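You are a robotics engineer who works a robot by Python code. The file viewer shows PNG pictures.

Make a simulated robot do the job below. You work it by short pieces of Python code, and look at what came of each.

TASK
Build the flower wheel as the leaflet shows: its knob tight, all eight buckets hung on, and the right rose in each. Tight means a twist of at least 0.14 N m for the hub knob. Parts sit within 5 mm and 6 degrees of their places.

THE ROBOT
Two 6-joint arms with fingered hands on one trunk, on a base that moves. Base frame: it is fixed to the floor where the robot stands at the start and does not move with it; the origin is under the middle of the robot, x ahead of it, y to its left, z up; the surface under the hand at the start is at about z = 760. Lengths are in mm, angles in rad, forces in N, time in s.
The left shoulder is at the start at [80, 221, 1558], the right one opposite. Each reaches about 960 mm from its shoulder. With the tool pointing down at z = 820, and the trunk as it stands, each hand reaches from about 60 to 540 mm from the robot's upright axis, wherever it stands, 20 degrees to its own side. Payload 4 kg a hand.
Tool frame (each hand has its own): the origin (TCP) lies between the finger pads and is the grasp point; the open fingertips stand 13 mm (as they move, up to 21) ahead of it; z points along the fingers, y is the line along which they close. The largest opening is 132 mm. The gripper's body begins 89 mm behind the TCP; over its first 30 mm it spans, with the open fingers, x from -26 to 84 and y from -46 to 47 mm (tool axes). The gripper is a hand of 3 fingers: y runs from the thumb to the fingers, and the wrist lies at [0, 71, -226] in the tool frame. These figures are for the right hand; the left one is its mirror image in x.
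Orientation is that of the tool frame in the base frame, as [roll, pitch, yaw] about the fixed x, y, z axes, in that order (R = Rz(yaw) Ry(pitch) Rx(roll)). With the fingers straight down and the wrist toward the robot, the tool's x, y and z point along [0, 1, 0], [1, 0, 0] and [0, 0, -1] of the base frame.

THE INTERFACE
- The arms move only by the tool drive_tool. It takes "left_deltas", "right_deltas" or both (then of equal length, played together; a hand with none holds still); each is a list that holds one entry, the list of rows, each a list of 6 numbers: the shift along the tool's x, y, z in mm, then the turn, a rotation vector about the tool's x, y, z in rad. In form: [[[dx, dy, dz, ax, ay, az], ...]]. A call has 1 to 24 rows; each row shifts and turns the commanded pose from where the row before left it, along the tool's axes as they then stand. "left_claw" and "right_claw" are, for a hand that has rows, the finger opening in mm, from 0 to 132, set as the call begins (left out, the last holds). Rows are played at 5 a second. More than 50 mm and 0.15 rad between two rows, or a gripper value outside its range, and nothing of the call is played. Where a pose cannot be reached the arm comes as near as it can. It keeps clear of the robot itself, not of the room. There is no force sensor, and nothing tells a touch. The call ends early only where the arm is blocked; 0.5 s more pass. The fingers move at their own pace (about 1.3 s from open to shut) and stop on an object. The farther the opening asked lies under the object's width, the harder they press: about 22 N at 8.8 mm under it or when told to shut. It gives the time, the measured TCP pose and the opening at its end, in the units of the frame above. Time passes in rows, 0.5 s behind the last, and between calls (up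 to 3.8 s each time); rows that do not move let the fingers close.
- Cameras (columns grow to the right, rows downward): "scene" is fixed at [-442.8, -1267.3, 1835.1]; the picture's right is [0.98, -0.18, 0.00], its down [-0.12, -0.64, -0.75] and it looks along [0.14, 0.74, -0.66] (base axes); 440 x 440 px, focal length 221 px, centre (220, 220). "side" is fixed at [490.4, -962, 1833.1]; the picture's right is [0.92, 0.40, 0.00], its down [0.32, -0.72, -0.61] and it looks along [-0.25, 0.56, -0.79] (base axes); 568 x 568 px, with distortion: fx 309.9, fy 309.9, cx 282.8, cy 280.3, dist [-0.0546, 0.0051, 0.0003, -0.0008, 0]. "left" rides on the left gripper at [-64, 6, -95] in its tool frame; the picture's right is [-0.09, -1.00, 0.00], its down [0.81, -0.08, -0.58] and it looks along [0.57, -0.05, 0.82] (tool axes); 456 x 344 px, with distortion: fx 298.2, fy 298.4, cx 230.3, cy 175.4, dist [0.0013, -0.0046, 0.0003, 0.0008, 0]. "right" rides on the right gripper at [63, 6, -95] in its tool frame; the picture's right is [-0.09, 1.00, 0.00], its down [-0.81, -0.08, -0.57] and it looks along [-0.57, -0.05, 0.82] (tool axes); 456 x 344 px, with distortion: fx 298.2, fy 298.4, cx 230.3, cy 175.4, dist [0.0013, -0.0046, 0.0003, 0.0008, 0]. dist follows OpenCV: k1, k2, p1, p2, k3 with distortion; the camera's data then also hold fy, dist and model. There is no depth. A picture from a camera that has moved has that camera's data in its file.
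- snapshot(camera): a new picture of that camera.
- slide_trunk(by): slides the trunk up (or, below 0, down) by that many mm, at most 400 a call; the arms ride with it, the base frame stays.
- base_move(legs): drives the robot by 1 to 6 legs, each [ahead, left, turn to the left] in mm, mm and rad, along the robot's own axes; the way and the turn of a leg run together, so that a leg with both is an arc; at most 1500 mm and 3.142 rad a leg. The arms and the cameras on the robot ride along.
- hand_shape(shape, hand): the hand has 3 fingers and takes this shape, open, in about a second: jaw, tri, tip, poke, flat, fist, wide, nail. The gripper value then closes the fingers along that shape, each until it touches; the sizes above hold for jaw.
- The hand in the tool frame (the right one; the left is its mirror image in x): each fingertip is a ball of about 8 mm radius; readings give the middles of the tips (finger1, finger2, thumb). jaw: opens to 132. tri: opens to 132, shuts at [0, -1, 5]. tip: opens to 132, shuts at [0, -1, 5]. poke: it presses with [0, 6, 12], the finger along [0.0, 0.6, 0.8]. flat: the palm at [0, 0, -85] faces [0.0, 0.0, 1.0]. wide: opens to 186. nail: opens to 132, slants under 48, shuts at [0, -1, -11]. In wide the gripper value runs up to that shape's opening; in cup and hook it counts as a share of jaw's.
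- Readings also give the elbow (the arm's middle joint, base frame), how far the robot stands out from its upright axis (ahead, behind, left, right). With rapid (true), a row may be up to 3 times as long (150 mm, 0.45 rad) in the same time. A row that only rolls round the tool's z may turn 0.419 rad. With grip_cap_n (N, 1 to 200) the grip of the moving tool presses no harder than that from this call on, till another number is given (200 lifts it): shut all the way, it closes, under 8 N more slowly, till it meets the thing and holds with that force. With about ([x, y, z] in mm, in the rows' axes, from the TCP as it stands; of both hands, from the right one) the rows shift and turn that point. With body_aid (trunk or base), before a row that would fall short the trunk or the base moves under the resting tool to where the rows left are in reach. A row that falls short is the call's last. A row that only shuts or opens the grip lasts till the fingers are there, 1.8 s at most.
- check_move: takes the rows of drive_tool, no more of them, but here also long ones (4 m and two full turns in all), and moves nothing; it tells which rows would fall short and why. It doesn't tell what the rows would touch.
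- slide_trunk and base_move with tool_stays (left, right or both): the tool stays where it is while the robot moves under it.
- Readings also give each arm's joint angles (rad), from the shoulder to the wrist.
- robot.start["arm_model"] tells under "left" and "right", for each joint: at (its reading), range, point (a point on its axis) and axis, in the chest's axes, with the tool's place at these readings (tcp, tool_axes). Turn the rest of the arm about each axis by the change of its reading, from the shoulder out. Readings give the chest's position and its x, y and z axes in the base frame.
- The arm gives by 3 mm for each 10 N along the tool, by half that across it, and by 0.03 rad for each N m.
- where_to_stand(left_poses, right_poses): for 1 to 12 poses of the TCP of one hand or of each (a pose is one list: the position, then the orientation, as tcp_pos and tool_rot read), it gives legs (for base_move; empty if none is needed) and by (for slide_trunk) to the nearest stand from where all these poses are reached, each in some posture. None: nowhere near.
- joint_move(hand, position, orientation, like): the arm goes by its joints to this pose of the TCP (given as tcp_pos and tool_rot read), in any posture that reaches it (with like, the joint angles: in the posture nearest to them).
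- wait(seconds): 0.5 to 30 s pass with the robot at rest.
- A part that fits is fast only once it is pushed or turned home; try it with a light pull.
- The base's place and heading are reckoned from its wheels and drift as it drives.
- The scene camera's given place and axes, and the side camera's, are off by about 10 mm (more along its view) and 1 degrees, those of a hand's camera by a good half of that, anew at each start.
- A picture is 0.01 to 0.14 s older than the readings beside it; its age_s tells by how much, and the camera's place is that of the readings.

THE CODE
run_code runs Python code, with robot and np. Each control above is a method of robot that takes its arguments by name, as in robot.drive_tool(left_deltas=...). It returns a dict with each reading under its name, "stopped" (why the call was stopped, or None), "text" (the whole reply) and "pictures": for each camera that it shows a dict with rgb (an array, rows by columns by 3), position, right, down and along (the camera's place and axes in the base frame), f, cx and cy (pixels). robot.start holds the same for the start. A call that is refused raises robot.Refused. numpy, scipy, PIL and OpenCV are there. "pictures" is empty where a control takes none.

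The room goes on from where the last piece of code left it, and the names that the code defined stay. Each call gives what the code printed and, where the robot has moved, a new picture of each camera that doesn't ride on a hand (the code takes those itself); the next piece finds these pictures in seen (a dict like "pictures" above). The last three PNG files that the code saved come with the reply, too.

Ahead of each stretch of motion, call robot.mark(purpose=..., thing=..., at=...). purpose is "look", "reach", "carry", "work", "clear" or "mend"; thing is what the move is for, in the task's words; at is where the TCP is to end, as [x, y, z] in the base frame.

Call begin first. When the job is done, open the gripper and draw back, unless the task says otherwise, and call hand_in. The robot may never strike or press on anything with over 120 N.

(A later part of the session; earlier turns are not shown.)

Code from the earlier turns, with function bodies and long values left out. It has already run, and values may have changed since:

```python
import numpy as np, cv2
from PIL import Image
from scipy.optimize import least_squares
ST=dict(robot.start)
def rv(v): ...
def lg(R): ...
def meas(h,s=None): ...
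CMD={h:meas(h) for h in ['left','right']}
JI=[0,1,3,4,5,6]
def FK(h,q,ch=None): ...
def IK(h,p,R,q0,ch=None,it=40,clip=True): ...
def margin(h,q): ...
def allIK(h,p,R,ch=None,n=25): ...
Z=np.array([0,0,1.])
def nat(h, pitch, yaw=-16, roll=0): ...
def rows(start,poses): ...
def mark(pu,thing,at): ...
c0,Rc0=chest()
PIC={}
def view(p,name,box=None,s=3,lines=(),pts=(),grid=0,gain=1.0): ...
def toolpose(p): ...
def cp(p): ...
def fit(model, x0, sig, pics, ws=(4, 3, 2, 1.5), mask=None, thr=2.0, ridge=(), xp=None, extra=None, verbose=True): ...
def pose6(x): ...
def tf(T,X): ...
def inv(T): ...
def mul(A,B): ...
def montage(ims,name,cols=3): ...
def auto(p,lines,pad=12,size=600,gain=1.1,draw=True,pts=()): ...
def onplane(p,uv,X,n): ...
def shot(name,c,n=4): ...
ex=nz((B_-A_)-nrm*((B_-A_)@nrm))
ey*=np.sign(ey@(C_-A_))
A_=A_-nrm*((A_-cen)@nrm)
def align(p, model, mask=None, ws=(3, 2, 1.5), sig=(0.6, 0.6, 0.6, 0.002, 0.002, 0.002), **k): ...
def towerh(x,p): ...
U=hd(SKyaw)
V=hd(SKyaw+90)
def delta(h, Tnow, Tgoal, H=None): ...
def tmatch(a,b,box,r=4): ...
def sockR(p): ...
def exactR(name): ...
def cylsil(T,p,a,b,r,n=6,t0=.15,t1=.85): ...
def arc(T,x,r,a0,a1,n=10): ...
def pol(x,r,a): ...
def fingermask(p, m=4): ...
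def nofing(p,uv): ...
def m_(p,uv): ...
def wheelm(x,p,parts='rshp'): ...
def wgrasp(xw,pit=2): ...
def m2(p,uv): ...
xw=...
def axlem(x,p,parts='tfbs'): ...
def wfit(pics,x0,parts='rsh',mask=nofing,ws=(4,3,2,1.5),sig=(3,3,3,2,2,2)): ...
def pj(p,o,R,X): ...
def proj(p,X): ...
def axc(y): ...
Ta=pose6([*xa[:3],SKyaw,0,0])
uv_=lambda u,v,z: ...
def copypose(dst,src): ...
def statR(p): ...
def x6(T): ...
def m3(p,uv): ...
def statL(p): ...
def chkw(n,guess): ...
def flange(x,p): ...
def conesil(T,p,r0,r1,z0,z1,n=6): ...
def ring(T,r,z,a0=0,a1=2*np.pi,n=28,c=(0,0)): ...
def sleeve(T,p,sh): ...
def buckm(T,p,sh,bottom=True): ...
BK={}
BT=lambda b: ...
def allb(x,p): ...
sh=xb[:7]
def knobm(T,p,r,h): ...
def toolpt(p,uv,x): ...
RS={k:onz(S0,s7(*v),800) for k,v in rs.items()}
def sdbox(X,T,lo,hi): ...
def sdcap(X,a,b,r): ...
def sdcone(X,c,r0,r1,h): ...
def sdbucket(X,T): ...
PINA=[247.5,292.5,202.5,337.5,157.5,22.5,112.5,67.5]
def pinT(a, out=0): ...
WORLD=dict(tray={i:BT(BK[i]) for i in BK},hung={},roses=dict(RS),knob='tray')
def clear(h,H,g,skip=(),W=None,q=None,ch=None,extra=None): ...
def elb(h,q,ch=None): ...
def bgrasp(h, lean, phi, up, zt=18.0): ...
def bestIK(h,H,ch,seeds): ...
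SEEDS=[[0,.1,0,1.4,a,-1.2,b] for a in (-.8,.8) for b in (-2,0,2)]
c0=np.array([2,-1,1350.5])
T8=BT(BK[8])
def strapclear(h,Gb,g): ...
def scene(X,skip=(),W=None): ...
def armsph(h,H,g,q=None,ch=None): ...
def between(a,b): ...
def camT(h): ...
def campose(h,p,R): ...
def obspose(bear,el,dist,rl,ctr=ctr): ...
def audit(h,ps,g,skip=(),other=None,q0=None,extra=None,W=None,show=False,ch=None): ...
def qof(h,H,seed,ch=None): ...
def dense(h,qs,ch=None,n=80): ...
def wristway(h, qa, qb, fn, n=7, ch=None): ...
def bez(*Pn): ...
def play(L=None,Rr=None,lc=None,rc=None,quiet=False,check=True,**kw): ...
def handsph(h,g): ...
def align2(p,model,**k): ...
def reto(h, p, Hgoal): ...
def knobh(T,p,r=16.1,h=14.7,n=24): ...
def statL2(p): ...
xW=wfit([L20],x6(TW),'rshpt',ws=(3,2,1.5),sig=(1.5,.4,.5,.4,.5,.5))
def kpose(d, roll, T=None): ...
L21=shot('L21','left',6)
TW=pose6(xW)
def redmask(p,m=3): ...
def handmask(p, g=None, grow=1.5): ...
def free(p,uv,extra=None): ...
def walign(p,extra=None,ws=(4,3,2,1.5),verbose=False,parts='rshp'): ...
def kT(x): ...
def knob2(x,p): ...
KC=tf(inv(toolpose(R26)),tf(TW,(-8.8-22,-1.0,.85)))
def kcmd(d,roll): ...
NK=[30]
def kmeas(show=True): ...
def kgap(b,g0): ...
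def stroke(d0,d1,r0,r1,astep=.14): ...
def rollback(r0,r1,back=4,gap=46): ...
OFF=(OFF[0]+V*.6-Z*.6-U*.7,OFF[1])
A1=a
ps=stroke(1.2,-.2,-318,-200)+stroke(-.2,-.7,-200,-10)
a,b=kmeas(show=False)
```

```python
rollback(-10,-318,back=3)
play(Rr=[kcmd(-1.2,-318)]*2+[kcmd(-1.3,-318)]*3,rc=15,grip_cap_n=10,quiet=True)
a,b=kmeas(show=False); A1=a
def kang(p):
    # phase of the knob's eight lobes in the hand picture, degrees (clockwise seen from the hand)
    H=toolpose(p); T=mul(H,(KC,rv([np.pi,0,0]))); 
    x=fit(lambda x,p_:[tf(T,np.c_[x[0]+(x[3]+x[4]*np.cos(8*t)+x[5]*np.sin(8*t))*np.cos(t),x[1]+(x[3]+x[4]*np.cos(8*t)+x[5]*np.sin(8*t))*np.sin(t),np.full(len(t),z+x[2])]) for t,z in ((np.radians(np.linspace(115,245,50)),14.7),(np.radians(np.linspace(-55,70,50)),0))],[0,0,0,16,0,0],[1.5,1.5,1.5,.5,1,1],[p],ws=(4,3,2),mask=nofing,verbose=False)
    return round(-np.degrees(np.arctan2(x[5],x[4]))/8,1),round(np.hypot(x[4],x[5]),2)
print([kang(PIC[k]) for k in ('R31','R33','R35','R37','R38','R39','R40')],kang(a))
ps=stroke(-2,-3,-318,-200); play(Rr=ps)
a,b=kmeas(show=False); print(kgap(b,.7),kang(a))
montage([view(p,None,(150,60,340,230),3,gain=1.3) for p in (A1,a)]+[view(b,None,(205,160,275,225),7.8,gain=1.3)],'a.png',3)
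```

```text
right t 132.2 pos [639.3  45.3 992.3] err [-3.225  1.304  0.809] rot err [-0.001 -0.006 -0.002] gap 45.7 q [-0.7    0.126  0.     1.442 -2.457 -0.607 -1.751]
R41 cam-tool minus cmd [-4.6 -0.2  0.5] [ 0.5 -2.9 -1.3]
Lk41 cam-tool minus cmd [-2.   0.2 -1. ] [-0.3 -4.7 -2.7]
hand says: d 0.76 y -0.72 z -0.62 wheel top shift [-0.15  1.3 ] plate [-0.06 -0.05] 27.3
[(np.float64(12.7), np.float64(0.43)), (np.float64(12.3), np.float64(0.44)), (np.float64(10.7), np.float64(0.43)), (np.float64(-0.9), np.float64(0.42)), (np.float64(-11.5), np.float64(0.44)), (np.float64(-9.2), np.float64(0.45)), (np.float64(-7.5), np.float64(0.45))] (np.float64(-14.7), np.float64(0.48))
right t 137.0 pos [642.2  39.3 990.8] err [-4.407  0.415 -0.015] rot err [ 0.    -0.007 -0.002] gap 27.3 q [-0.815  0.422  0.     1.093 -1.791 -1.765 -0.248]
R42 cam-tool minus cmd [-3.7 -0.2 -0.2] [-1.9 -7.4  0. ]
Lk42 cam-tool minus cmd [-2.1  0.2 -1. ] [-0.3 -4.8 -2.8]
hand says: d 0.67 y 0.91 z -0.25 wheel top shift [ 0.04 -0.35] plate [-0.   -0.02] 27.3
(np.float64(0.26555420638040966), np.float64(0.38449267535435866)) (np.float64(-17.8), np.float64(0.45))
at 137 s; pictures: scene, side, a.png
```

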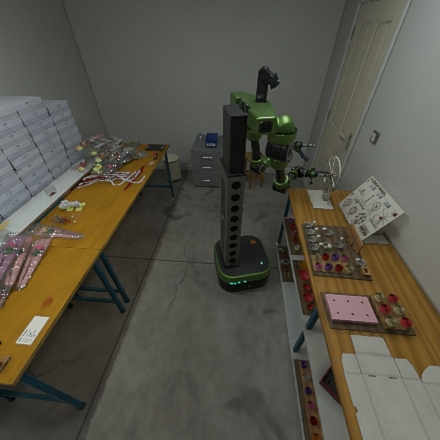

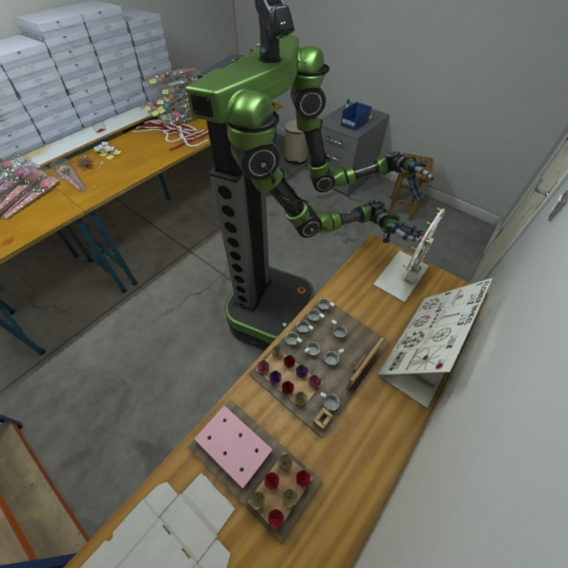

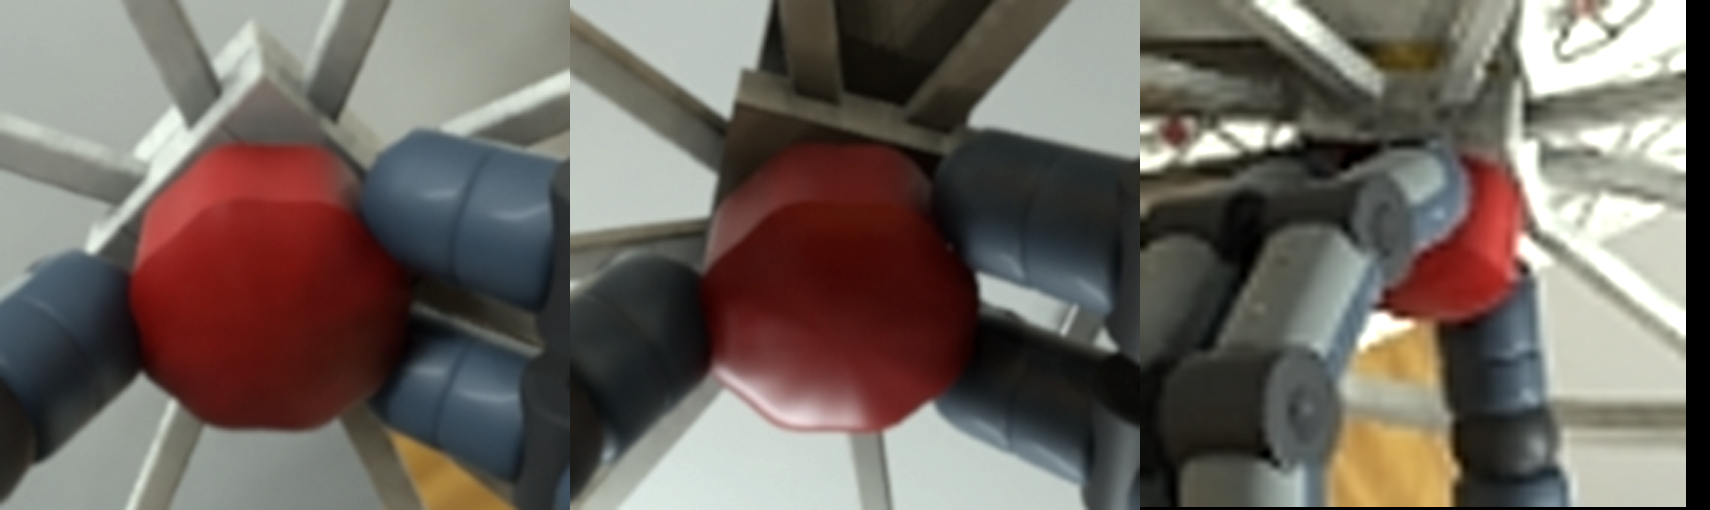

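```python
def twist(p):
    return round(1000*lg(toolpose(p)[1].T@p['cmd'][1])[2],1)
rl=-200; ph0=kang(a)[0]; print('twist',twist(PIC['R41']),twist(a))
while rl<-30:
    play(Rr=stroke(-3,-3,rl,rl+25),quiet=True); rl+=25
    a,b=kmeas(show=False); ph=kang(a); dph=(ph[0]-ph0+22.5)%45-22.5; print('  roll',rl,'phase',ph,'slip',round(dph,1),'twist',twist(a)); ph0=ph[0]
    if abs(dph)>4.5: break
print(kgap(b,.3))
montage([view(p,None,(150,60,340,230),3,gain=1.3) for p in (PIC['R%d'%(NK[0]-1)],a)]+[view(b,None,(205,160,275,225),7.8,gain=1.3)],'a.png',3)
```

```text
twist -3.0 0.6
R43 cam-tool minus cmd [-3.9  0.8  0.5] [-2.4 -1.1  0.4]
Lk43 cam-tool minus cmd [-1.4 -0.1 -0. ] [-0.7 -4.3 -2.5]
hand says: d 0.61 y 0.60 z 0.12 wheel top shift [-0.05  0.07] plate [0.09 0.04] 27.2
  roll -175 phase (np.float64(-15.7), np.float64(0.41)) slip 2.1 twist 4.6
R44 cam-tool minus cmd [-3.6 -0.3 -1.3] [-4.7  3.2  1.5]
Lk44 cam-tool minus cmd [-1.   0.4 -0.3] [-0.9 -3.9 -2.3]
hand says: d 0.62 y 1.97 z -1.54 wheel top shift [-0.18 -0.11] plate [-0.06 -0.09] 26.6
  roll -150 phase (np.float64(-5.7), np.float64(0.29)) slip 10.0 twist 8.9
(np.float64(-0.41889015435794896), np.float64(0.49789144617813386))
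at 140 s; pictures: scene, side, a.png
```

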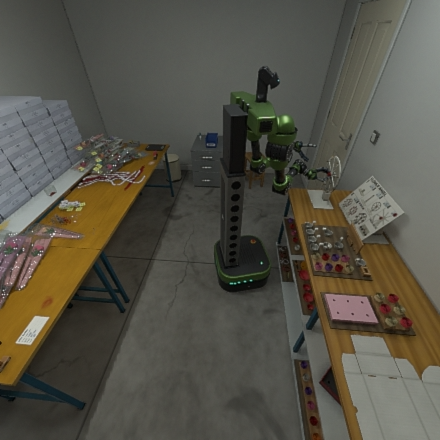

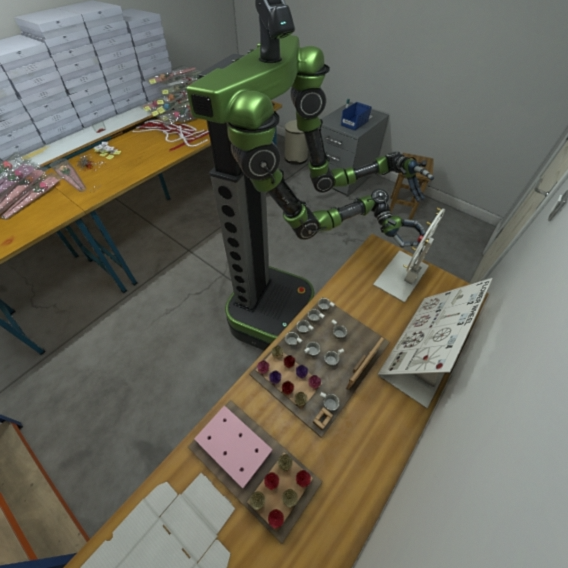

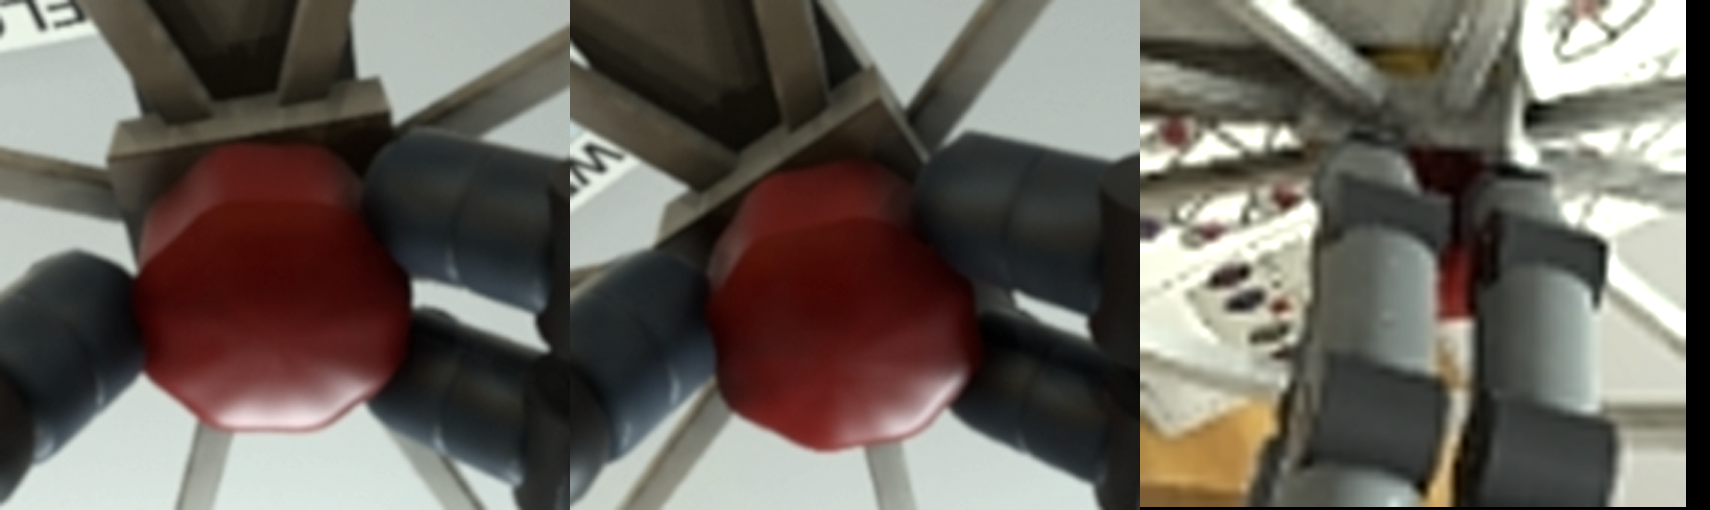

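```python
def kang2(p,show=False):
    # knob's lobe phase in the wheel's frame, degrees clockwise seen from the robot
    o=tf(inv(TW),p['position']); a0=np.arctan2(o[2],-o[1])
    def m(x,p_):
        L=[]
        for t,z in ((a0+np.pi+np.radians(np.linspace(-62,62,50)),14.7),(a0+np.radians(np.linspace(-55,55,50)),0)):
            r=x[3]+x[4]*np.cos(8*t)+x[5]*np.sin(8*t); L.append(tf(TW,np.c_[np.full(len(t),-8.8-x[2]-z),x[0]-r*np.cos(t),x[1]+r*np.sin(t)]))
        return L
    x=fit(m,[0,0,.5,16,0,0],[1.5,1.5,1.5,.5,1,1],[p],ws=(6,4,3,2),mask=nofing,verbose=False)
    im=auto(p,m(x,p),size=420,gain=1.6)
    return round(-np.degrees(np.arctan2(x[5],x[4]))/8%45,1),x.round(2),im
play(Rr=stroke(-3,-3,rl,rl+15,astep=.09),quiet=True); rl+=15
a,b=kmeas(show=False); print('twist',twist(a),ST['right_fingertips'])
ims=[]
for k in ('R41','R42','R43','R44','R45'):
    r_=kang2(PIC[k]); print(k,r_[:2]); ims.append(r_[2])
montage(ims,'a.png',3)
```

```text
R45 cam-tool minus cmd [-2.9  0.5 -0.5] [-3.6 -0.   1.5]
Lk45 cam-tool minus cmd [-1.1  0.4 -0.4] [-1.1 -3.9 -2.4]
hand says: d 0.80 y 2.46 z -0.75 wheel top shift [-0.18  0.25] plate [-0.03 -0.08] 26.6
twist 7.3 [[11.6, 17.6, 4.1], [-11.2, 20.2, 5.3], [-0.8, -20.7, 3.9]]
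R41 (np.float64(27.4), array([ 0.25, -0.13,  0.19, 15.99, -0.36,  0.3 ]))
R42 (np.float64(21.7), array([ 1.2 , -1.  ,  1.06, 16.3 , -0.17, -0.02]))
R43 (np.float64(35.6), array([-0.27,  0.11, -0.03, 15.89,  0.11,  0.43]))
R44 (np.float64(1.3), array([-0.33, -0.14,  0.47, 15.87,  0.41, -0.07]))
R45 (np.float64(1.5), array([-0.08,  0.16,  0.71, 16.06,  0.38, -0.08]))
at 141 s; pictures: scene, side, a.png
```

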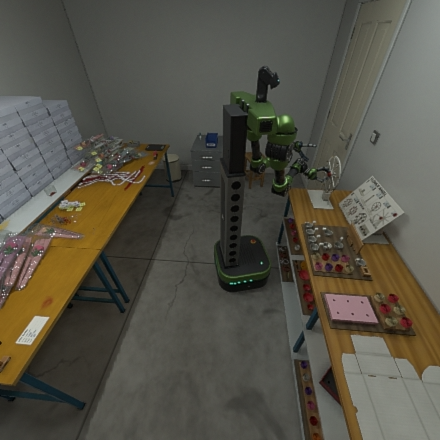

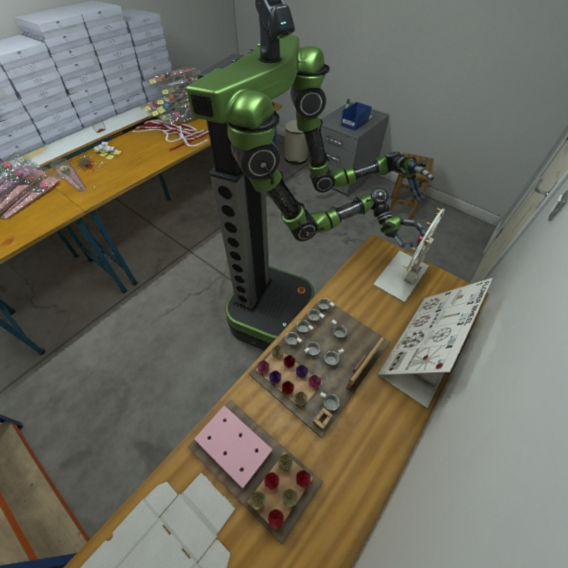

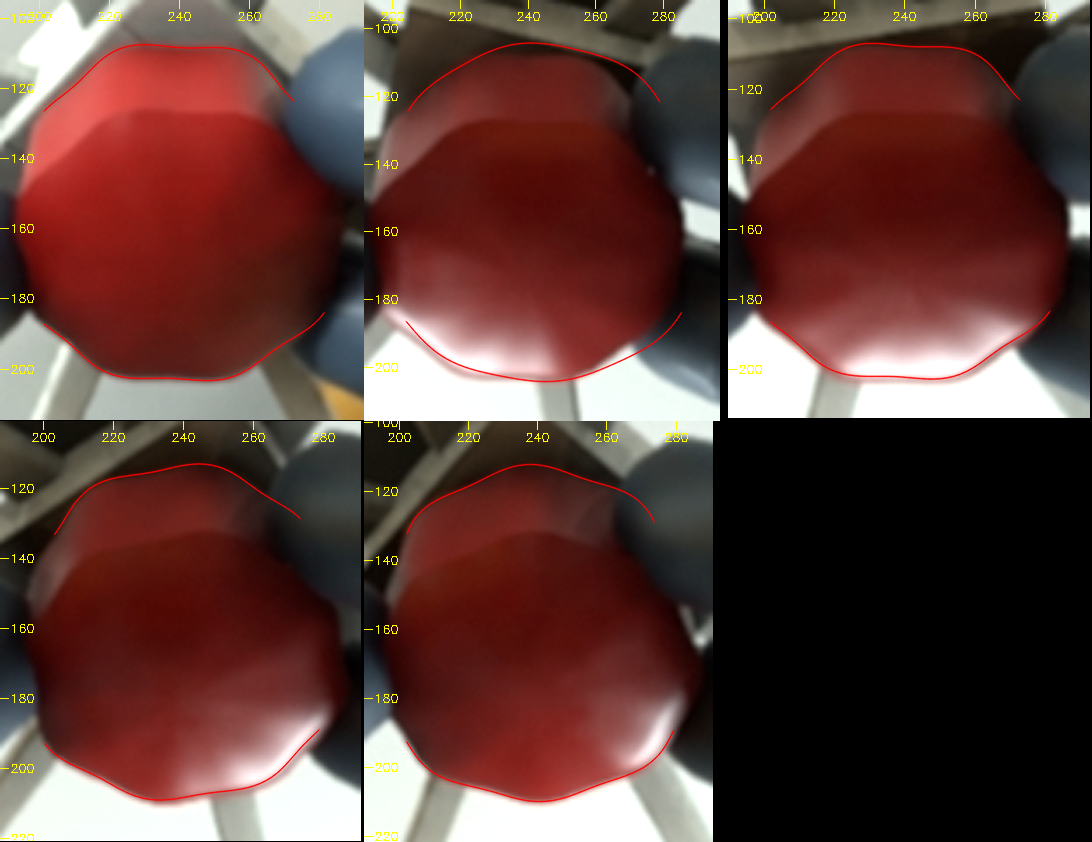

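```python
A1=shot('Rt1','right',8); st1=dict(ST)
play(Rr=[CMD['right']]*3,rc=46)
A2=shot('Rt2','right',8)
print('joints',np.array(ST['right_joint angles'])-st1['right_joint angles'])
print('reading',1000*lg(meas('right',st1)[1].T@meas('right')[1]),'cam',1000*lg(toolpose(A1)[1].T@toolpose(A2)[1]))
montage([view(p,None,s=1.6,gain=1.2) for p in (A1,A2)],'a.png',2)
```

```text
Rt1 cam-tool minus cmd [-2.9  0.5 -0.5] [-3.6 -0.   1.5]
right t 142.3 pos [644.5  39.2 989.3] err [-2.243 -0.158  0.876] rot err [ 0.002 -0.002  0.   ] gap 45.7 q [-0.798  0.365  0.     1.395 -1.11  -1.682  0.504]
Rt2 cam-tool minus cmd [-2.8 -2.2  0.1] [-1.  -0.3 -0.3]
joints [0.001 0.    0.    0.    0.004 0.    0.001]
reading [ 1.532 -3.548  4.994] cam [ 1.501 -1.002  2.529]
at 142 s; pictures: scene, side, a.png
```

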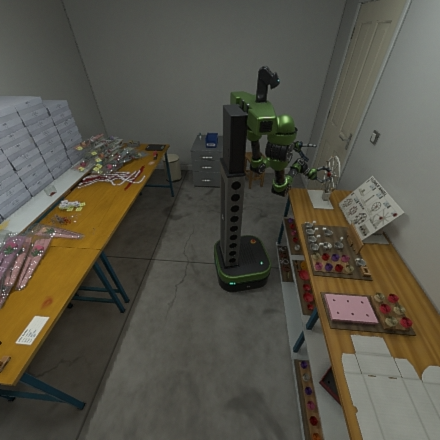

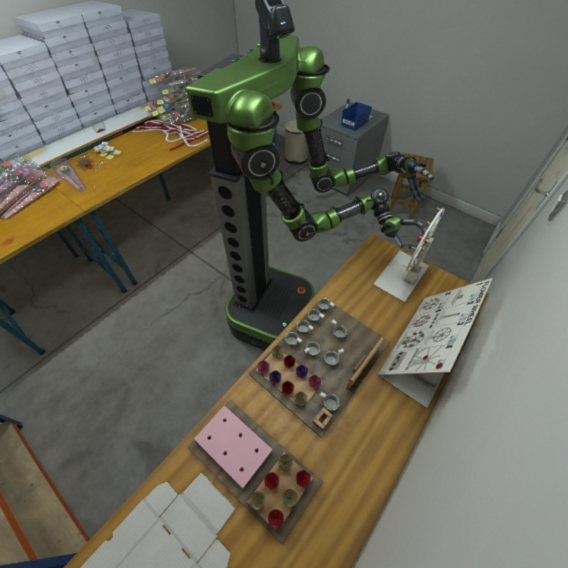

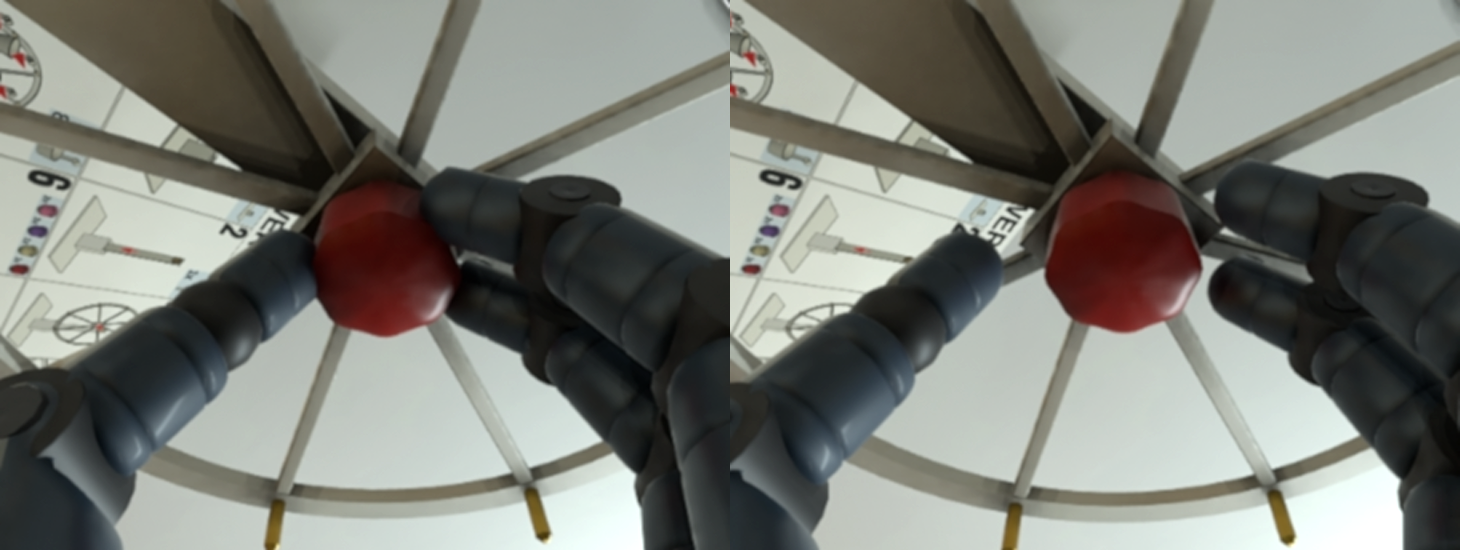

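```python
def camshift(a,b,boxes,depthfn):
    A=[];B=[]
    for bx in boxes:
        t=tmatch(a,b,bx,4)
        if t[2]>.93: c=np.array([(bx[0]+bx[2]-1)/2,(bx[1]+bx[3]-1)/2]); A.append(depthfn(c)); B.append(c+t[:2])
    A=np.array(A);B=np.array(B); o,R=cp(a); Ht=toolpose(a)
    def res(x):
        D_=(Ht[0]+x[:3],Ht[1]@rv(x[3:])); o2,R2=mul(mul(D_,inv(Ht)),(o,R)); return np.r_[((pj(a,o2,R2,A)-B)/.06).ravel(),x[:3]/.4,x[3:]/.01]
    r=least_squares(res,np.zeros(6),x_scale=[1,1,1,.01,.01,.01]); return r.x[:3].round(2),(r.x[3:]*1000).round(1),(np.sqrt(np.diag(np.linalg.inv(r.jac.T@r.jac)))[3:]*1000).round(1),len(A)
lfp=lambda p:(lambda c:onplane(p,c,A_,np.cross(ex,ey)))
BX=[(x,y,x+20,y+20) for x,y in ((5,10),(8,35),(5,45),(18,103),(18,125),(8,140),(5,155),(30,145),(48,122),(55,145),(75,148),(8,185),(30,190),(55,190),(88,105))]
print(camshift(A1,A2,BX,lfp(A1)))
walign(A2,redmask(A2)); print(kang2(A2)[:2],tf(inv(TW),tf(toolpose(A2),KC))+[8.8,0,0])
play(Rr=[kcmd(-3,rl)]*4,rc=12,grip_cap_n=20,quiet=True)
play(Rr=stroke(-3.5,-3.5,rl,rl+22,astep=.08),quiet=True); rl+=22
a,b=kmeas(show=False); r_=kang2(a); print('twist',twist(a),r_[:2],ST['right_fingertips']); Image.fromarray(r_[2]).save('a.png')
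```

```text
(array([-2.25, -2.61, -1.85]), array([-12. , -10.3,  11.2]), array([0.8, 0.8, 0.4]), 12)
(np.float64(0.4), array([ 0.68, -0.71,  1.17, 16.3 ,  0.34, -0.02])) [ 2.274 -1.38  -0.025]
R46 cam-tool minus cmd [-1.8  1.5 -1.3] [-21.    8.5   6.5]
Lk46 cam-tool minus cmd [-1.8  0.5 -1.4] [ 0.1 -5.4 -1. ]
hand says: d -3.54 y 1.93 z -0.50 wheel top shift [-0.25  2.05] plate [-0.16 -0.26] 25.8
twist 25.8 (np.float64(9.9), array([-0.79,  0.91,  0.34, 15.79,  0.09, -0.44])) [[12.2, 20.7, 5.0], [-12.4, 22.9, 5.6], [0.3, -19.6, 3.3]]
at 145 s; pictures: scene, side, a.png
```

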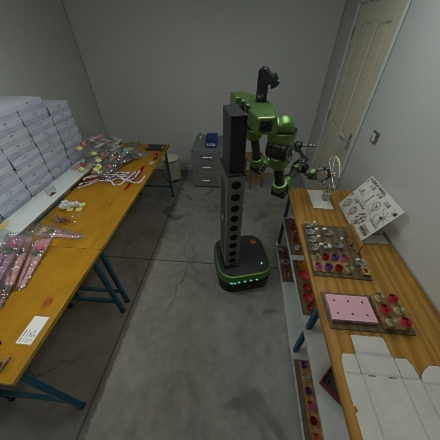

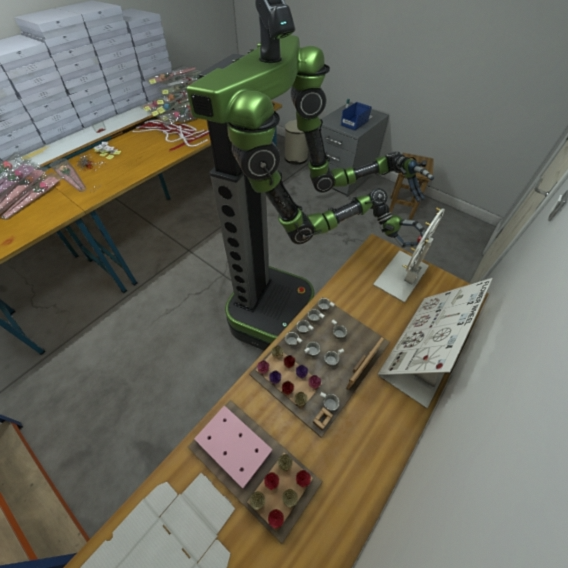

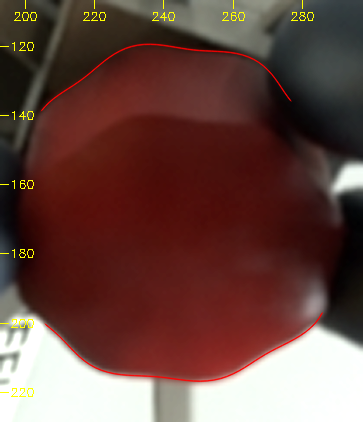

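```python
p0,R0=CMD['right']
mark('clear','knob',p0-U*30)
play(Rr=[CMD['right']]*2+[(p0-U*8,R0),(p0-U*22,R0),(p0-U*32,R0)],rc=52)
a=shot('R47','right',6); b=shot('L47','left',6)
walign(a,redmask(a)); r_=kang2(a); print(r_[:2])
align(b,statL2,mask=lambda p,uv:free(p,uv)&(uv[:,0]>30),sig=(1,1,1,.002,.002,.002))
x=wfit([b],xW,'rshpt',mask=lambda p,uv:free(p,uv,redmask(p)),ws=(3,2,1.5),sig=(1.5,.4,.5,.4,.5,.5)); print(tf(inv(Ta),x[:3]))
print('plate vs leaflet',tmatch(L21,b,(105,245,130,265))-tmatch(L21,b,(270,58,296,90)),tmatch(L21,b,(28,78,55,100))-tmatch(L21,b,(150,52,175,80)))
montage([view(a,None,(120,40,340,230),3.2,gain=1.3),view(b,None,(205,160,275,225),9.4,gain=1.3)],'a.png',2)
WORLD['knob']='on'
```

```text
right t 147.7 pos [614.3  50.8 987.7] err [-2.286  2.317 -0.23 ] rot err [ 0.001  0.001 -0.003] gap 52.2 q [-0.838  0.283  0.     1.555 -0.925 -1.614  0.77 ]
R47 cam-tool minus cmd [-2.7  1.6  0.2] [-0.4  2.3 -2.4]
L47 cam-tool minus cmd [-0.6  0.1 -0. ] [ 0.7 -6.  -2.3]
(np.float64(10.0), array([ 0.23, -0.14,  0.39, 15.9 ,  0.08, -0.48]))
fit [-0.521 -0.403 -0.052 -0.001  0.001 -0.   ] 
 sd [0.671 0.566 0.707 0.001 0.001 0.001] [('L47', 93, 0.09)]
fit [665.481  34.582 990.607 -15.615   0.183  -0.255] 
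 sd [0.089 0.22  0.09  0.066 0.054 0.062] [('L47', 375, 0.22)]
[-10.254   0.172  -0.243]
plate vs leaflet [0.047 0.05  0.021] [-0.034 -0.072 -0.002]
at 148 s; pictures: scene, side, a.png
```

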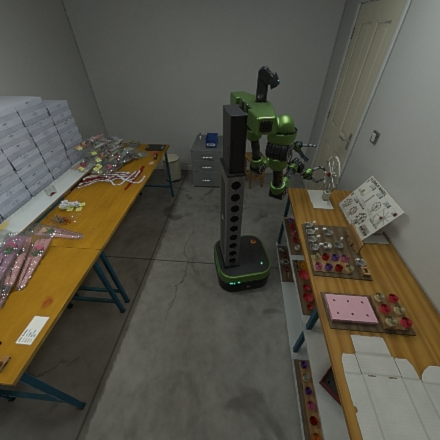

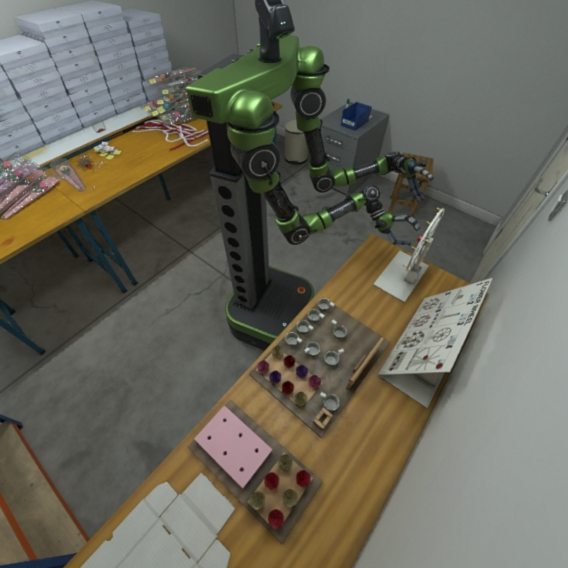

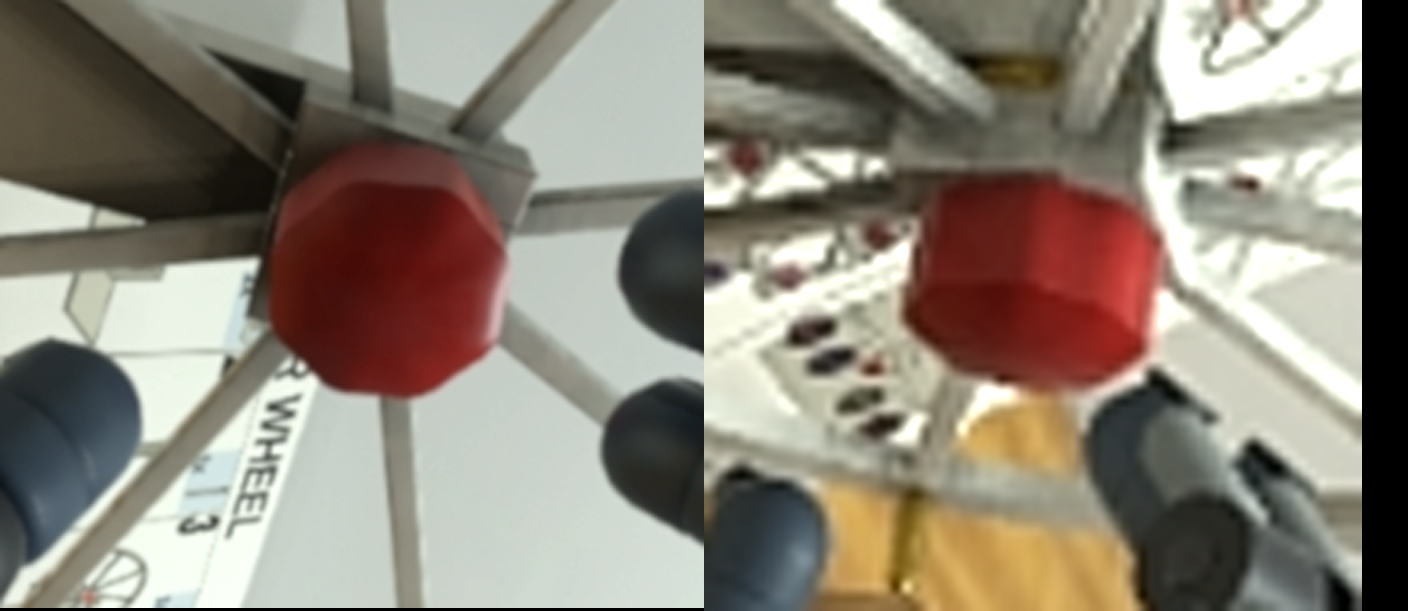

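```python
xW[:3]=tf(Ta,(-10.1,0,-.3)); xW[3:]=[-15.57,.18,-.2]; TW=pose6(xW); xWf=np.r_[xW,xw[6:]]
def pinT(a,out=0): return tf(TW,pol(-3-sh[5]-out,129.9,a))-Z*sh[3],rv([0,0,np.radians(xW[3])])
for lean in (20,28,35,42):
    for phi in (30,34,38,42,46):
      for zt in (18,21):
        Gb=bgrasp('right',lean,phi,1,zt=zt); Hp_=mul(T8,Gb); c1=clear('right',Hp_,48,('b8','table')); c2=strapclear('right',Gb,44)
        if min(c1[0],c2)>-.5:
            cp_=[round(clear('right',mul(pinT(a),Gb),54)[0]) for a in PINA]; ik=[]
            for cz in (1350,1400,1450):
                ch=(np.r_[c0[:2],cz],Rc0); q1=bestIK('right',Hp_,ch,SEEDS); ik.append(None if q1 is None else round(float(margin('right',q1)),2))
            print(lean,phi,zt,round(c1[0],1),c1[1],round(c2,1),cp_,ik,q1)
print(PINA)
for cz in (1350,1400,1450):
  ch=(np.r_[c0[:2],cz],Rc0); print('chest',cz)
  for phi in (-35,-20,0,20,35):
    out=[]
    for a in PINA:
        Gb=bgrasp('right',35,phi,1); q,e=IK('right',*mul(pinT(a,10),Gb),[-.6,.1,0,1.5,0,-.7,2.1],ch)
        out.append('%5.2f/%5.2f'%(q[5],q[6]) if e<1e-3 else '     --    ')
    print('  ',phi,' '.join(out))
```

```text
20 38 18 1.6 holder 2.6 [-3, 0, -7, -7, 1, 5, 3, 2] [0.29, 0.42, 0.37] [ 0.573  0.7    0.     0.409 -0.856 -0.703 -2.319]
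20 38 21 1.6 holder 2.6 [-4, -2, -10, -10, 1, 5, 3, 2] [0.29, 0.41, 0.42] [ 0.573  0.681  0.     0.456 -0.832 -0.722 -2.351]
20 42 18 3.9 holder 0.7 [-3, -1, -6, -6, -1, 3, 0, -1] [0.21, 0.33, 0.49] [ 0.578  0.638  0.     0.525 -0.784 -0.691 -2.454]
20 42 21 3.9 holder 0.7 [-4, -1, -9, -9, -1, 3, 0, -1] [0.2, 0.32, 0.52] [ 0.578  0.627  0.     0.557 -0.768 -0.705 -2.475]
28 38 18 1.6 holder 3.0 [4, 9, -4, -4, 4, 6, 6, 4] [0.35, 0.53, None] None
28 38 21 1.6 holder 3.0 [4, 9, -6, -6, 4, 6, 6, 4] [0.34, 0.51, None] None
28 42 18 3.9 holder 1.2 [2, 8, -4, -4, 2, 4, 4, 2] [0.27, 0.43, None] None
28 42 21 3.9 holder 1.2 [2, 7, -6, -6, 2, 4, 4, 2] [0.26, 0.42, None] None
[247.5, 292.5, 202.5, 337.5, 157.5, 22.5, 112.5, 67.5]
chest 1350
   -35      --     -1.00/ 2.96      --     -1.18/ 2.74      --     -1.44/ 2.65 -1.47/ 2.81 -1.57/ 2.67
   -20 -0.86/ 2.78 -0.91/ 2.59 -0.96/ 2.82 -1.12/ 2.42 -1.20/ 2.72 -1.41/ 2.39 -1.44/ 2.57 -1.55/ 2.46
   0 -0.84/ 2.21 -0.93/ 2.03 -0.95/ 2.31 -1.18/ 1.95 -1.20/ 2.31 -1.46/ 2.04 -1.46/ 2.26 -1.59/ 2.17
   20 -0.99/ 1.67 -1.12/ 1.54 -1.06/ 1.82 -1.38/ 1.55 -1.29/ 1.92 -1.62/ 1.72 -1.55/ 1.95 -1.69/ 1.90
   35 -1.17/ 1.35 -1.32/ 1.25 -1.21/ 1.51 -1.58/ 1.31 -1.41/ 1.66 -1.78/ 1.52 -1.66/ 1.74 -1.81/ 1.71
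chest 1400
   -35      --          --          --     -1.04/ 2.80      --     -1.31/ 2.69 -1.37/ 2.87 -1.46/ 2.72
   -20 -0.72/ 2.86 -0.77/ 2.64 -0.83/ 2.89 -0.98/ 2.44 -1.08/ 2.76 -1.27/ 2.41 -1.33/ 2.61 -1.42/ 2.48
   0 -0.70/ 2.19 -0.79/ 1.99 -0.81/ 2.31 -1.04/ 1.90 -1.08/ 2.31 -1.32/ 2.00 -1.34/ 2.25 -1.45/ 2.15
   20 -0.86/ 1.57 -1.00/ 1.44 -0.93/ 1.76 -1.26/ 1.46 -1.18/ 1.88 -1.50/ 1.64 -1.44/ 1.90 -1.58/ 1.83
   35 -1.06/ 1.24 -1.22/ 1.15 -1.10/ 1.42 -1.48/ 1.20 -1.31/ 1.59 -1.68/ 1.41 -1.57/ 1.67 -1.71/ 1.61
chest 1450
   -35      --          --          --     -0.91/ 2.87      --     -1.17/ 2.74 -1.27/ 2.93 -1.34/ 2.78
   -20 -0.57/ 2.99 -0.62/ 2.70      --     -0.84/ 2.45 -0.96/ 2.82 -1.12/ 2.42 -1.22/ 2.64 -1.29/ 2.51
   0 -0.54/ 2.15 -0.65/ 1.92 -0.66/ 2.31 -0.91/ 1.84 -0.95/ 2.31 -1.18/ 1.95 -1.22/ 2.24 -1.32/ 2.12
   20 -0.73/ 1.45 -0.88/ 1.33 -0.80/ 1.67 -1.15/ 1.36 -1.06/ 1.82 -1.38/ 1.55 -1.33/ 1.85 -1.45/ 1.76
   35 -0.95/ 1.10 -1.12/ 1.02 -0.98/ 1.31 -1.38/ 1.10 -1.21/ 1.51 -1.58/ 1.31 -1.46/ 1.59 -1.61/ 1.52
at 148 s; pictures: none, as the robot has not moved
```

```python
for cz in (1400,1440):
  ch=(np.r_[c0[:2],cz],Rc0); print('chest',cz)
  for i,phis in ((5,(15,25,35)),(6,(-38,-30,-20)),(7,(-35,-25,-15)),(1,(0,15)),(2,(0,15)),(3,(0,-15)),(4,(0,-15))):
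    for lean in (35,):
      for phi in phis:
        Gb=bgrasp('right',lean,phi,1); H=mul(BT(BK[i]),Gb); sk=('table',)+tuple('b%d'%j for j in range(1,5) if j<i<=4 or j==i)+('b%d'%i,)
        s=allIK('right',*H,ch,n=10); c=clear('right',H,54,sk)
        print(' ',i,lean,phi,round(c[0]),c[1],[(q[JI].round(2).tolist(),round(float(margin('right',q)),2),round(float(elb('right',q,ch)))) for q in s if q[5]<0 or len(s)==1])
  for k in ('pink2','cream1','cream2','pink1'):
    for pit in (25,40):
        H=(RS[k],nat('right',pit,-17)); s=allIK('right',*H,ch,n=8); print(' ',k,pit,[(q[JI].round(2).tolist(),round(float(margin('right',q)),2),round(float(elb('right',q,ch)))) for q in s if q[5]<0])
```

```text
chest 1400
  5 35 15 15 b7 [([0.16, 0.51, 0.82, -0.76, -1.81, -1.86], 0.19, 267)]
  5 35 25 18 b7 [([0.12, 0.45, 0.92, -0.82, -1.75, -1.98], 0.26, 246)]
  5 35 35 25 b7 [([0.08, 0.38, 1.02, -0.86, -1.67, -2.1], 0.33, 224)]
  6 35 -38 5 b3 [([0.3, 0.16, 1.34, -0.9, -1.42, -2.43], 0.57, 167)]
  6 35 -30 1 b3 [([0.29, 0.1, 1.42, -0.89, -1.33, -2.53], 0.48, 148)]
  6 35 -20 -2 b3 [([0.28, 0.03, 1.5, -0.86, -1.21, -2.65], 0.35, 124)]
  7 35 -35 19 pink1 [([0.89, 0.21, 1.28, 0.81, -1.89, 0.35], 0.12, 197)]
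  7 35 -25 16 b6 [([0.89, 0.28, 1.17, 0.73, -1.99, 0.2], 0.02, 225)]
  7 35 -15 9 b6 []
  1 35 0 -3 b2 [([0.45, -0.55, 1.98, 0.88, -1.12, 0.92], 0.59, -48)]
  1 35 15 -13 b2 [([0.59, -0.48, 1.93, 0.9, -1.46, 0.69], 0.55, -43)]
  2 35 0 -3 b3 [([0.81, -0.49, 1.94, 0.9, -1.42, 0.71], 0.59, -60)]
  2 35 15 -14 b3 [([0.88, -0.4, 1.89, 0.87, -1.7, 0.53], 0.31, -28)]
  3 35 0 -3 b4 [([1.06, -0.39, 1.88, 0.88, -1.64, 0.58], 0.37, -21)]
  3 35 -15 -2 b4 [([0.98, -0.48, 1.94, 0.9, -1.35, 0.78], 0.63, -54)]
  4 35 0 4 cream1 [([1.24, -0.25, 1.78, 0.85, -1.8, 0.49], 0.21, 30)]
  4 35 -15 7 cream1 [([1.2, -0.35, 1.85, 0.89, -1.55, 0.67], 0.46, -4)]
  pink2 25 [([1.64, 0.12, 1.15, 1.07, -1.93, -0.19], 0.08, 148)]
  pink2 40 [([1.56, 0.09, 1.34, 0.94, -1.94, 0.09], 0.07, 144)]
  cream1 25 [([1.58, -0.09, 1.39, 1.1, -1.9, -0.14], 0.11, 87)]
  cream1 40 [([1.49, -0.1, 1.56, 0.97, -1.9, 0.15], 0.11, 82)]
  cream2 25 [([1.28, 0.35, 0.83, 1.21, -1.58, -0.13], 0.42, 240)]
  cream2 40 [([1.22, 0.34, 1.01, 1.03, -1.62, 0.21], 0.39, 238)]
  pink1 25 [([1.17, 0.14, 1.13, 1.24, -1.52, -0.01], 0.49, 170)]
  pink1 40 [([1.11, 0.15, 1.27, 1.05, -1.56, 0.32], 0.45, 175)]
chest 1440
  5 35 15 15 b7 [([0.16, 0.61, 0.51, -0.74, -1.66, -1.72], 0.35, 296)]
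  5 35 25 18 b7 [([0.12, 0.52, 0.67, -0.8, -1.63, -1.86], 0.38, 267)]
  5 35 35 25 b7 [([0.08, 0.44, 0.81, -0.85, -1.57, -1.99], 0.44, 240)]
  6 35 -38 5 b3 [([0.3, 0.19, 1.19, -0.92, -1.34, -2.33], 0.67, 177)]
  6 35 -30 1 b3 [([0.29, 0.13, 1.26, -0.91, -1.25, -2.42], 0.58, 156)]
  6 35 -20 -2 b3 [([0.28, 0.05, 1.35, -0.9, -1.13, -2.54], 0.46, 132)]
  7 35 -35 19 pink1 [([0.89, 0.24, 1.11, 0.78, -1.8, 0.25], 0.21, 209)]
  7 35 -25 16 b6 [([0.89, 0.32, 0.99, 0.7, -1.88, 0.1], 0.13, 239)]
  7 35 -15 9 b6 [([0.88, 0.42, 0.84, 0.6, -1.93, -0.06], 0.07, 271)]
  1 35 0 -3 b2 [([0.45, -0.52, 1.84, 0.93, -1.06, 0.83], 0.63, -41)]
  1 35 15 -13 b2 [([0.59, -0.45, 1.8, 0.91, -1.39, 0.6], 0.61, -35)]
  2 35 0 -3 b3 [([0.81, -0.46, 1.81, 0.92, -1.35, 0.63], 0.66, -49)]
  2 35 15 -14 b3 [([0.88, -0.37, 1.75, 0.86, -1.63, 0.44], 0.38, -18)]
  3 35 0 -3 b4 [([1.06, -0.36, 1.74, 0.88, -1.57, 0.5], 0.44, -12)]
  3 35 -15 -2 b4 [([0.98, -0.45, 1.8, 0.92, -1.28, 0.69], 0.7, -44)]
  4 35 0 4 cream1 [([1.24, -0.23, 1.64, 0.84, -1.72, 0.4], 0.29, 38)]
  4 35 -15 7 cream1 [([1.2, -0.33, 1.72, 0.9, -1.48, 0.58], 0.53, 4)]
  pink2 25 [([1.64, 0.19, 0.94, 1.03, -1.85, -0.33], 0.15, 169), ([-1.51, -1.08, 0.94, -2.12, -1.31, -1.15], 0.07, 355)]
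  pink2 40 [([1.56, 0.13, 1.17, 0.91, -1.86, -0.02], 0.15, 156)]
  cream1 25 [([1.58, -0.04, 1.21, 1.07, -1.84, -0.26], 0.17, 102), ([-1.56, -1.11, 1.21, -2.0, -1.2, -1.37], 0.04, 367)]
  cream1 40 [([1.49, -0.07, 1.4, 0.94, -1.83, 0.05], 0.18, 92)]
  cream2 25 [([1.28, 0.51, 0.43, 1.21, -1.5, -0.36], 0.39, 289)]
  cream2 40 [([1.22, 0.41, 0.77, 1.03, -1.53, 0.07], 0.47, 260)]
  pink1 25 [([1.17, 0.21, 0.9, 1.25, -1.47, -0.16], 0.54, 195)]
  pink1 40 [([1.11, 0.19, 1.09, 1.05, -1.49, 0.2], 0.51, 190)]
at 148 s; pictures: none, as the robot has not moved
```

```python
import re
def probe(h,qs):
    q0,_=IK(h,*CMD[h],ST[h+'_joint angles'],clip=False); ps=[];prev=q0
    for q in qs:
        n=max(1,int(np.abs(q-prev).max()/.25))
        ps+=[FK(h,prev+(q-prev)*s)[:2] for s in np.linspace(0,1,n+1)[1:]]; prev=q
    t=robot.check_move(**{h+'_deltas':[rows(CMD[h],ps)]})['text'].split('\n')[0]; return len(ps),t
for j1 in (.3,.5,.8,1.0):
    qs=[np.array([j1,j2,0,1.9,.9,-1.3,.8]) for j2 in (-.1,-.2,-.25,-.3,-.35,-.4,-.45,-.5,-.55,-.6)]
    n,t=probe('right',qs); m=re.search(r'row (\d+)',t) if 'short' in t else None
    if m: k=int(m.group(1))-1-(n-10); print(j1,qs[k][1],FK('right',qs[k])[2][3].round(),round(elb('right',qs[k])),t[:110])
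    else: print(j1,t)
for h,order in (('right',(1,2,3,4)),('left',(1,2,3,4))):
  for lean in (35,42):
    for phi in (0,-12,-24):
      out=[]
      for i in order:
        Gb=bgrasp(h,lean,phi,1,zt=19); H=mul(BT(BK[i]),Gb); sk=('table',)+tuple('b%d'%j for j in (1,2,3,4,5,6,7) if j<=i or j>4)
        c=clear(h,H,50,sk); o=[i,round(c[0],1)]
        for cx,cz in ((2,1400),(-100,1400)) if h=='right' else ((2,1350),(2,1400)):
            ch=(np.array([cx,-1,cz]),Rc0); q=bestIK(h,H,ch,SEEDS[3:] if h=='right' else SEEDS)
            if q is None: o.append(None)
            else: e=FK(h,q,ch)[2][3]; o.append((round(float(margin(h,q)),2),round(float(np.hypot(e[0]+100-cx,e[1])-200))))
        out.append(o)
      print(h,lean,phi,str(out).replace('np.float64',''))
```

```text
0.3 -0.4 [ -27. -185.  990.] -1 right hand would fall short: row 12, 13, 14, 15, 16 (row 12: the arm would meet the robot's body; short by 7.0
0.5 -0.4 [ -18. -165.  990.] -16 right hand would fall short: row 12, 13, 14, 15, 16 (row 12: the arm would meet the robot's body; short by 5.0
0.8 -0.4 [   2. -138.  990.] -28 right hand would fall short: row 12, 13, 14, 15, 16 (row 12: the arm would meet the robot's body; short by 6.0
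1.0 -0.5 [   0.  -95. 1003.] -62 right hand would fall short: row 14, 15, 16 (row 14: the arm would meet the robot's body; short by 28.0 mm and
right 35 0 [[1, (-1.7), (0.59, -48), (0.75, 25)], [2, (-2.5), (0.59, -61), (0.76, 20)], [3, (-2.1), (0.36, -22), (0.58, 37)], [4, (5.3), (0.21, 29), (0.43, 71)]]
right 35 -12 [[1, (-0.8), (0.57, -27), (0.73, 27)], [2, (-1.9), (0.59, -75), (0.73, 10)], [3, (-0.7), (0.59, -49), (0.76, 17)], [4, (7.6), (0.4, 1), (0.64, 45)]]
right 35 -24 [[1, (1.4), (0.56, 7), (0.73, 36)], [2, (0.4), (0.56, -65), (0.72, 12)], [3, (1.4), (0.6, -71), (0.73, 6)], [4, (12.4), (0.63, -25), (0.79, 26)]]
right 42 0 [[1, (-0.4), (0.56, -60), (0.76, 13)], [2, (-1.2), (0.62, -75), (0.78, 4)], [3, (-0.7), (0.39, -30), (0.65, 21)], [4, (5.3), (0.23, 22), (0.48, 57)]]
right 42 -12 [[1, (-0.1), (0.53, -24), (0.75, 21)], [2, (-1.2), (0.56, -89), (0.75, -3)], [3, (-0.1), (0.64, -60), (0.78, 0)], [4, (8.7), (0.44, -7), (0.71, 29)]]
right 42 -24 [[1, (2.6), (0.53, 25), (0.76, 36)], [2, (1.5), (0.52, -68), (0.74, 5)], [3, (2.5), (0.59, -86), (0.75, -8)], [4, (13.9), (0.68, -36), (0.8, 8)]]
left 35 0 [[1, (-6.7), (0.77, 60), (0.77, 59)], [2, (-7.6), (0.67, 45), (0.67, 45)], [3, (-6.8), (0.59, 35), (0.59, 38)], [4, (2.3), (0.52, 39), None]]
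left 35 -12 [[1, (-1.2), (0.84, 66), (0.84, 66)], [2, (-2.1), (0.73, 53), (0.73, 54)], [3, (-1.5), (0.65, 44), (0.65, 46)], [4, (8.8), (0.57, 44), (0.35, 59)]]
left 35 -24 [[1, (6.3), (0.91, 72), (0.91, 72)], [2, (5.5), (0.8, 62), (0.8, 63)], [3, (6.0), (0.7, 54), (0.7, 57)], [4, (16.8), (0.63, 54), (0.45, 67)]]
left 42 0 [[1, (-6.5), (0.73, 59), (0.73, 58)], [2, (-7.6), (0.63, 41), (0.63, 40)], [3, (-6.7), (0.56, 28), (0.51, 30)], [4, (2.7), (0.37, 29), None]]
left 42 -12 [[1, (-0.4), (0.81, 67), (0.81, 65)], [2, (-1.3), (0.7, 51), (0.7, 50)], [3, (-0.7), (0.62, 38), (0.62, 39)], [4, (9.9), (0.55, 34), (0.39, 46)]]
left 42 -24 [[1, (7.4), (0.9, 72), (0.9, 71)], [2, (6.6), (0.78, 59), (0.78, 59)], [3, (7.1), (0.69, 48), (0.69, 50)], [4, (17.9), (0.61, 45), (0.53, 54)]]
at 148 s; pictures: scene, side
```

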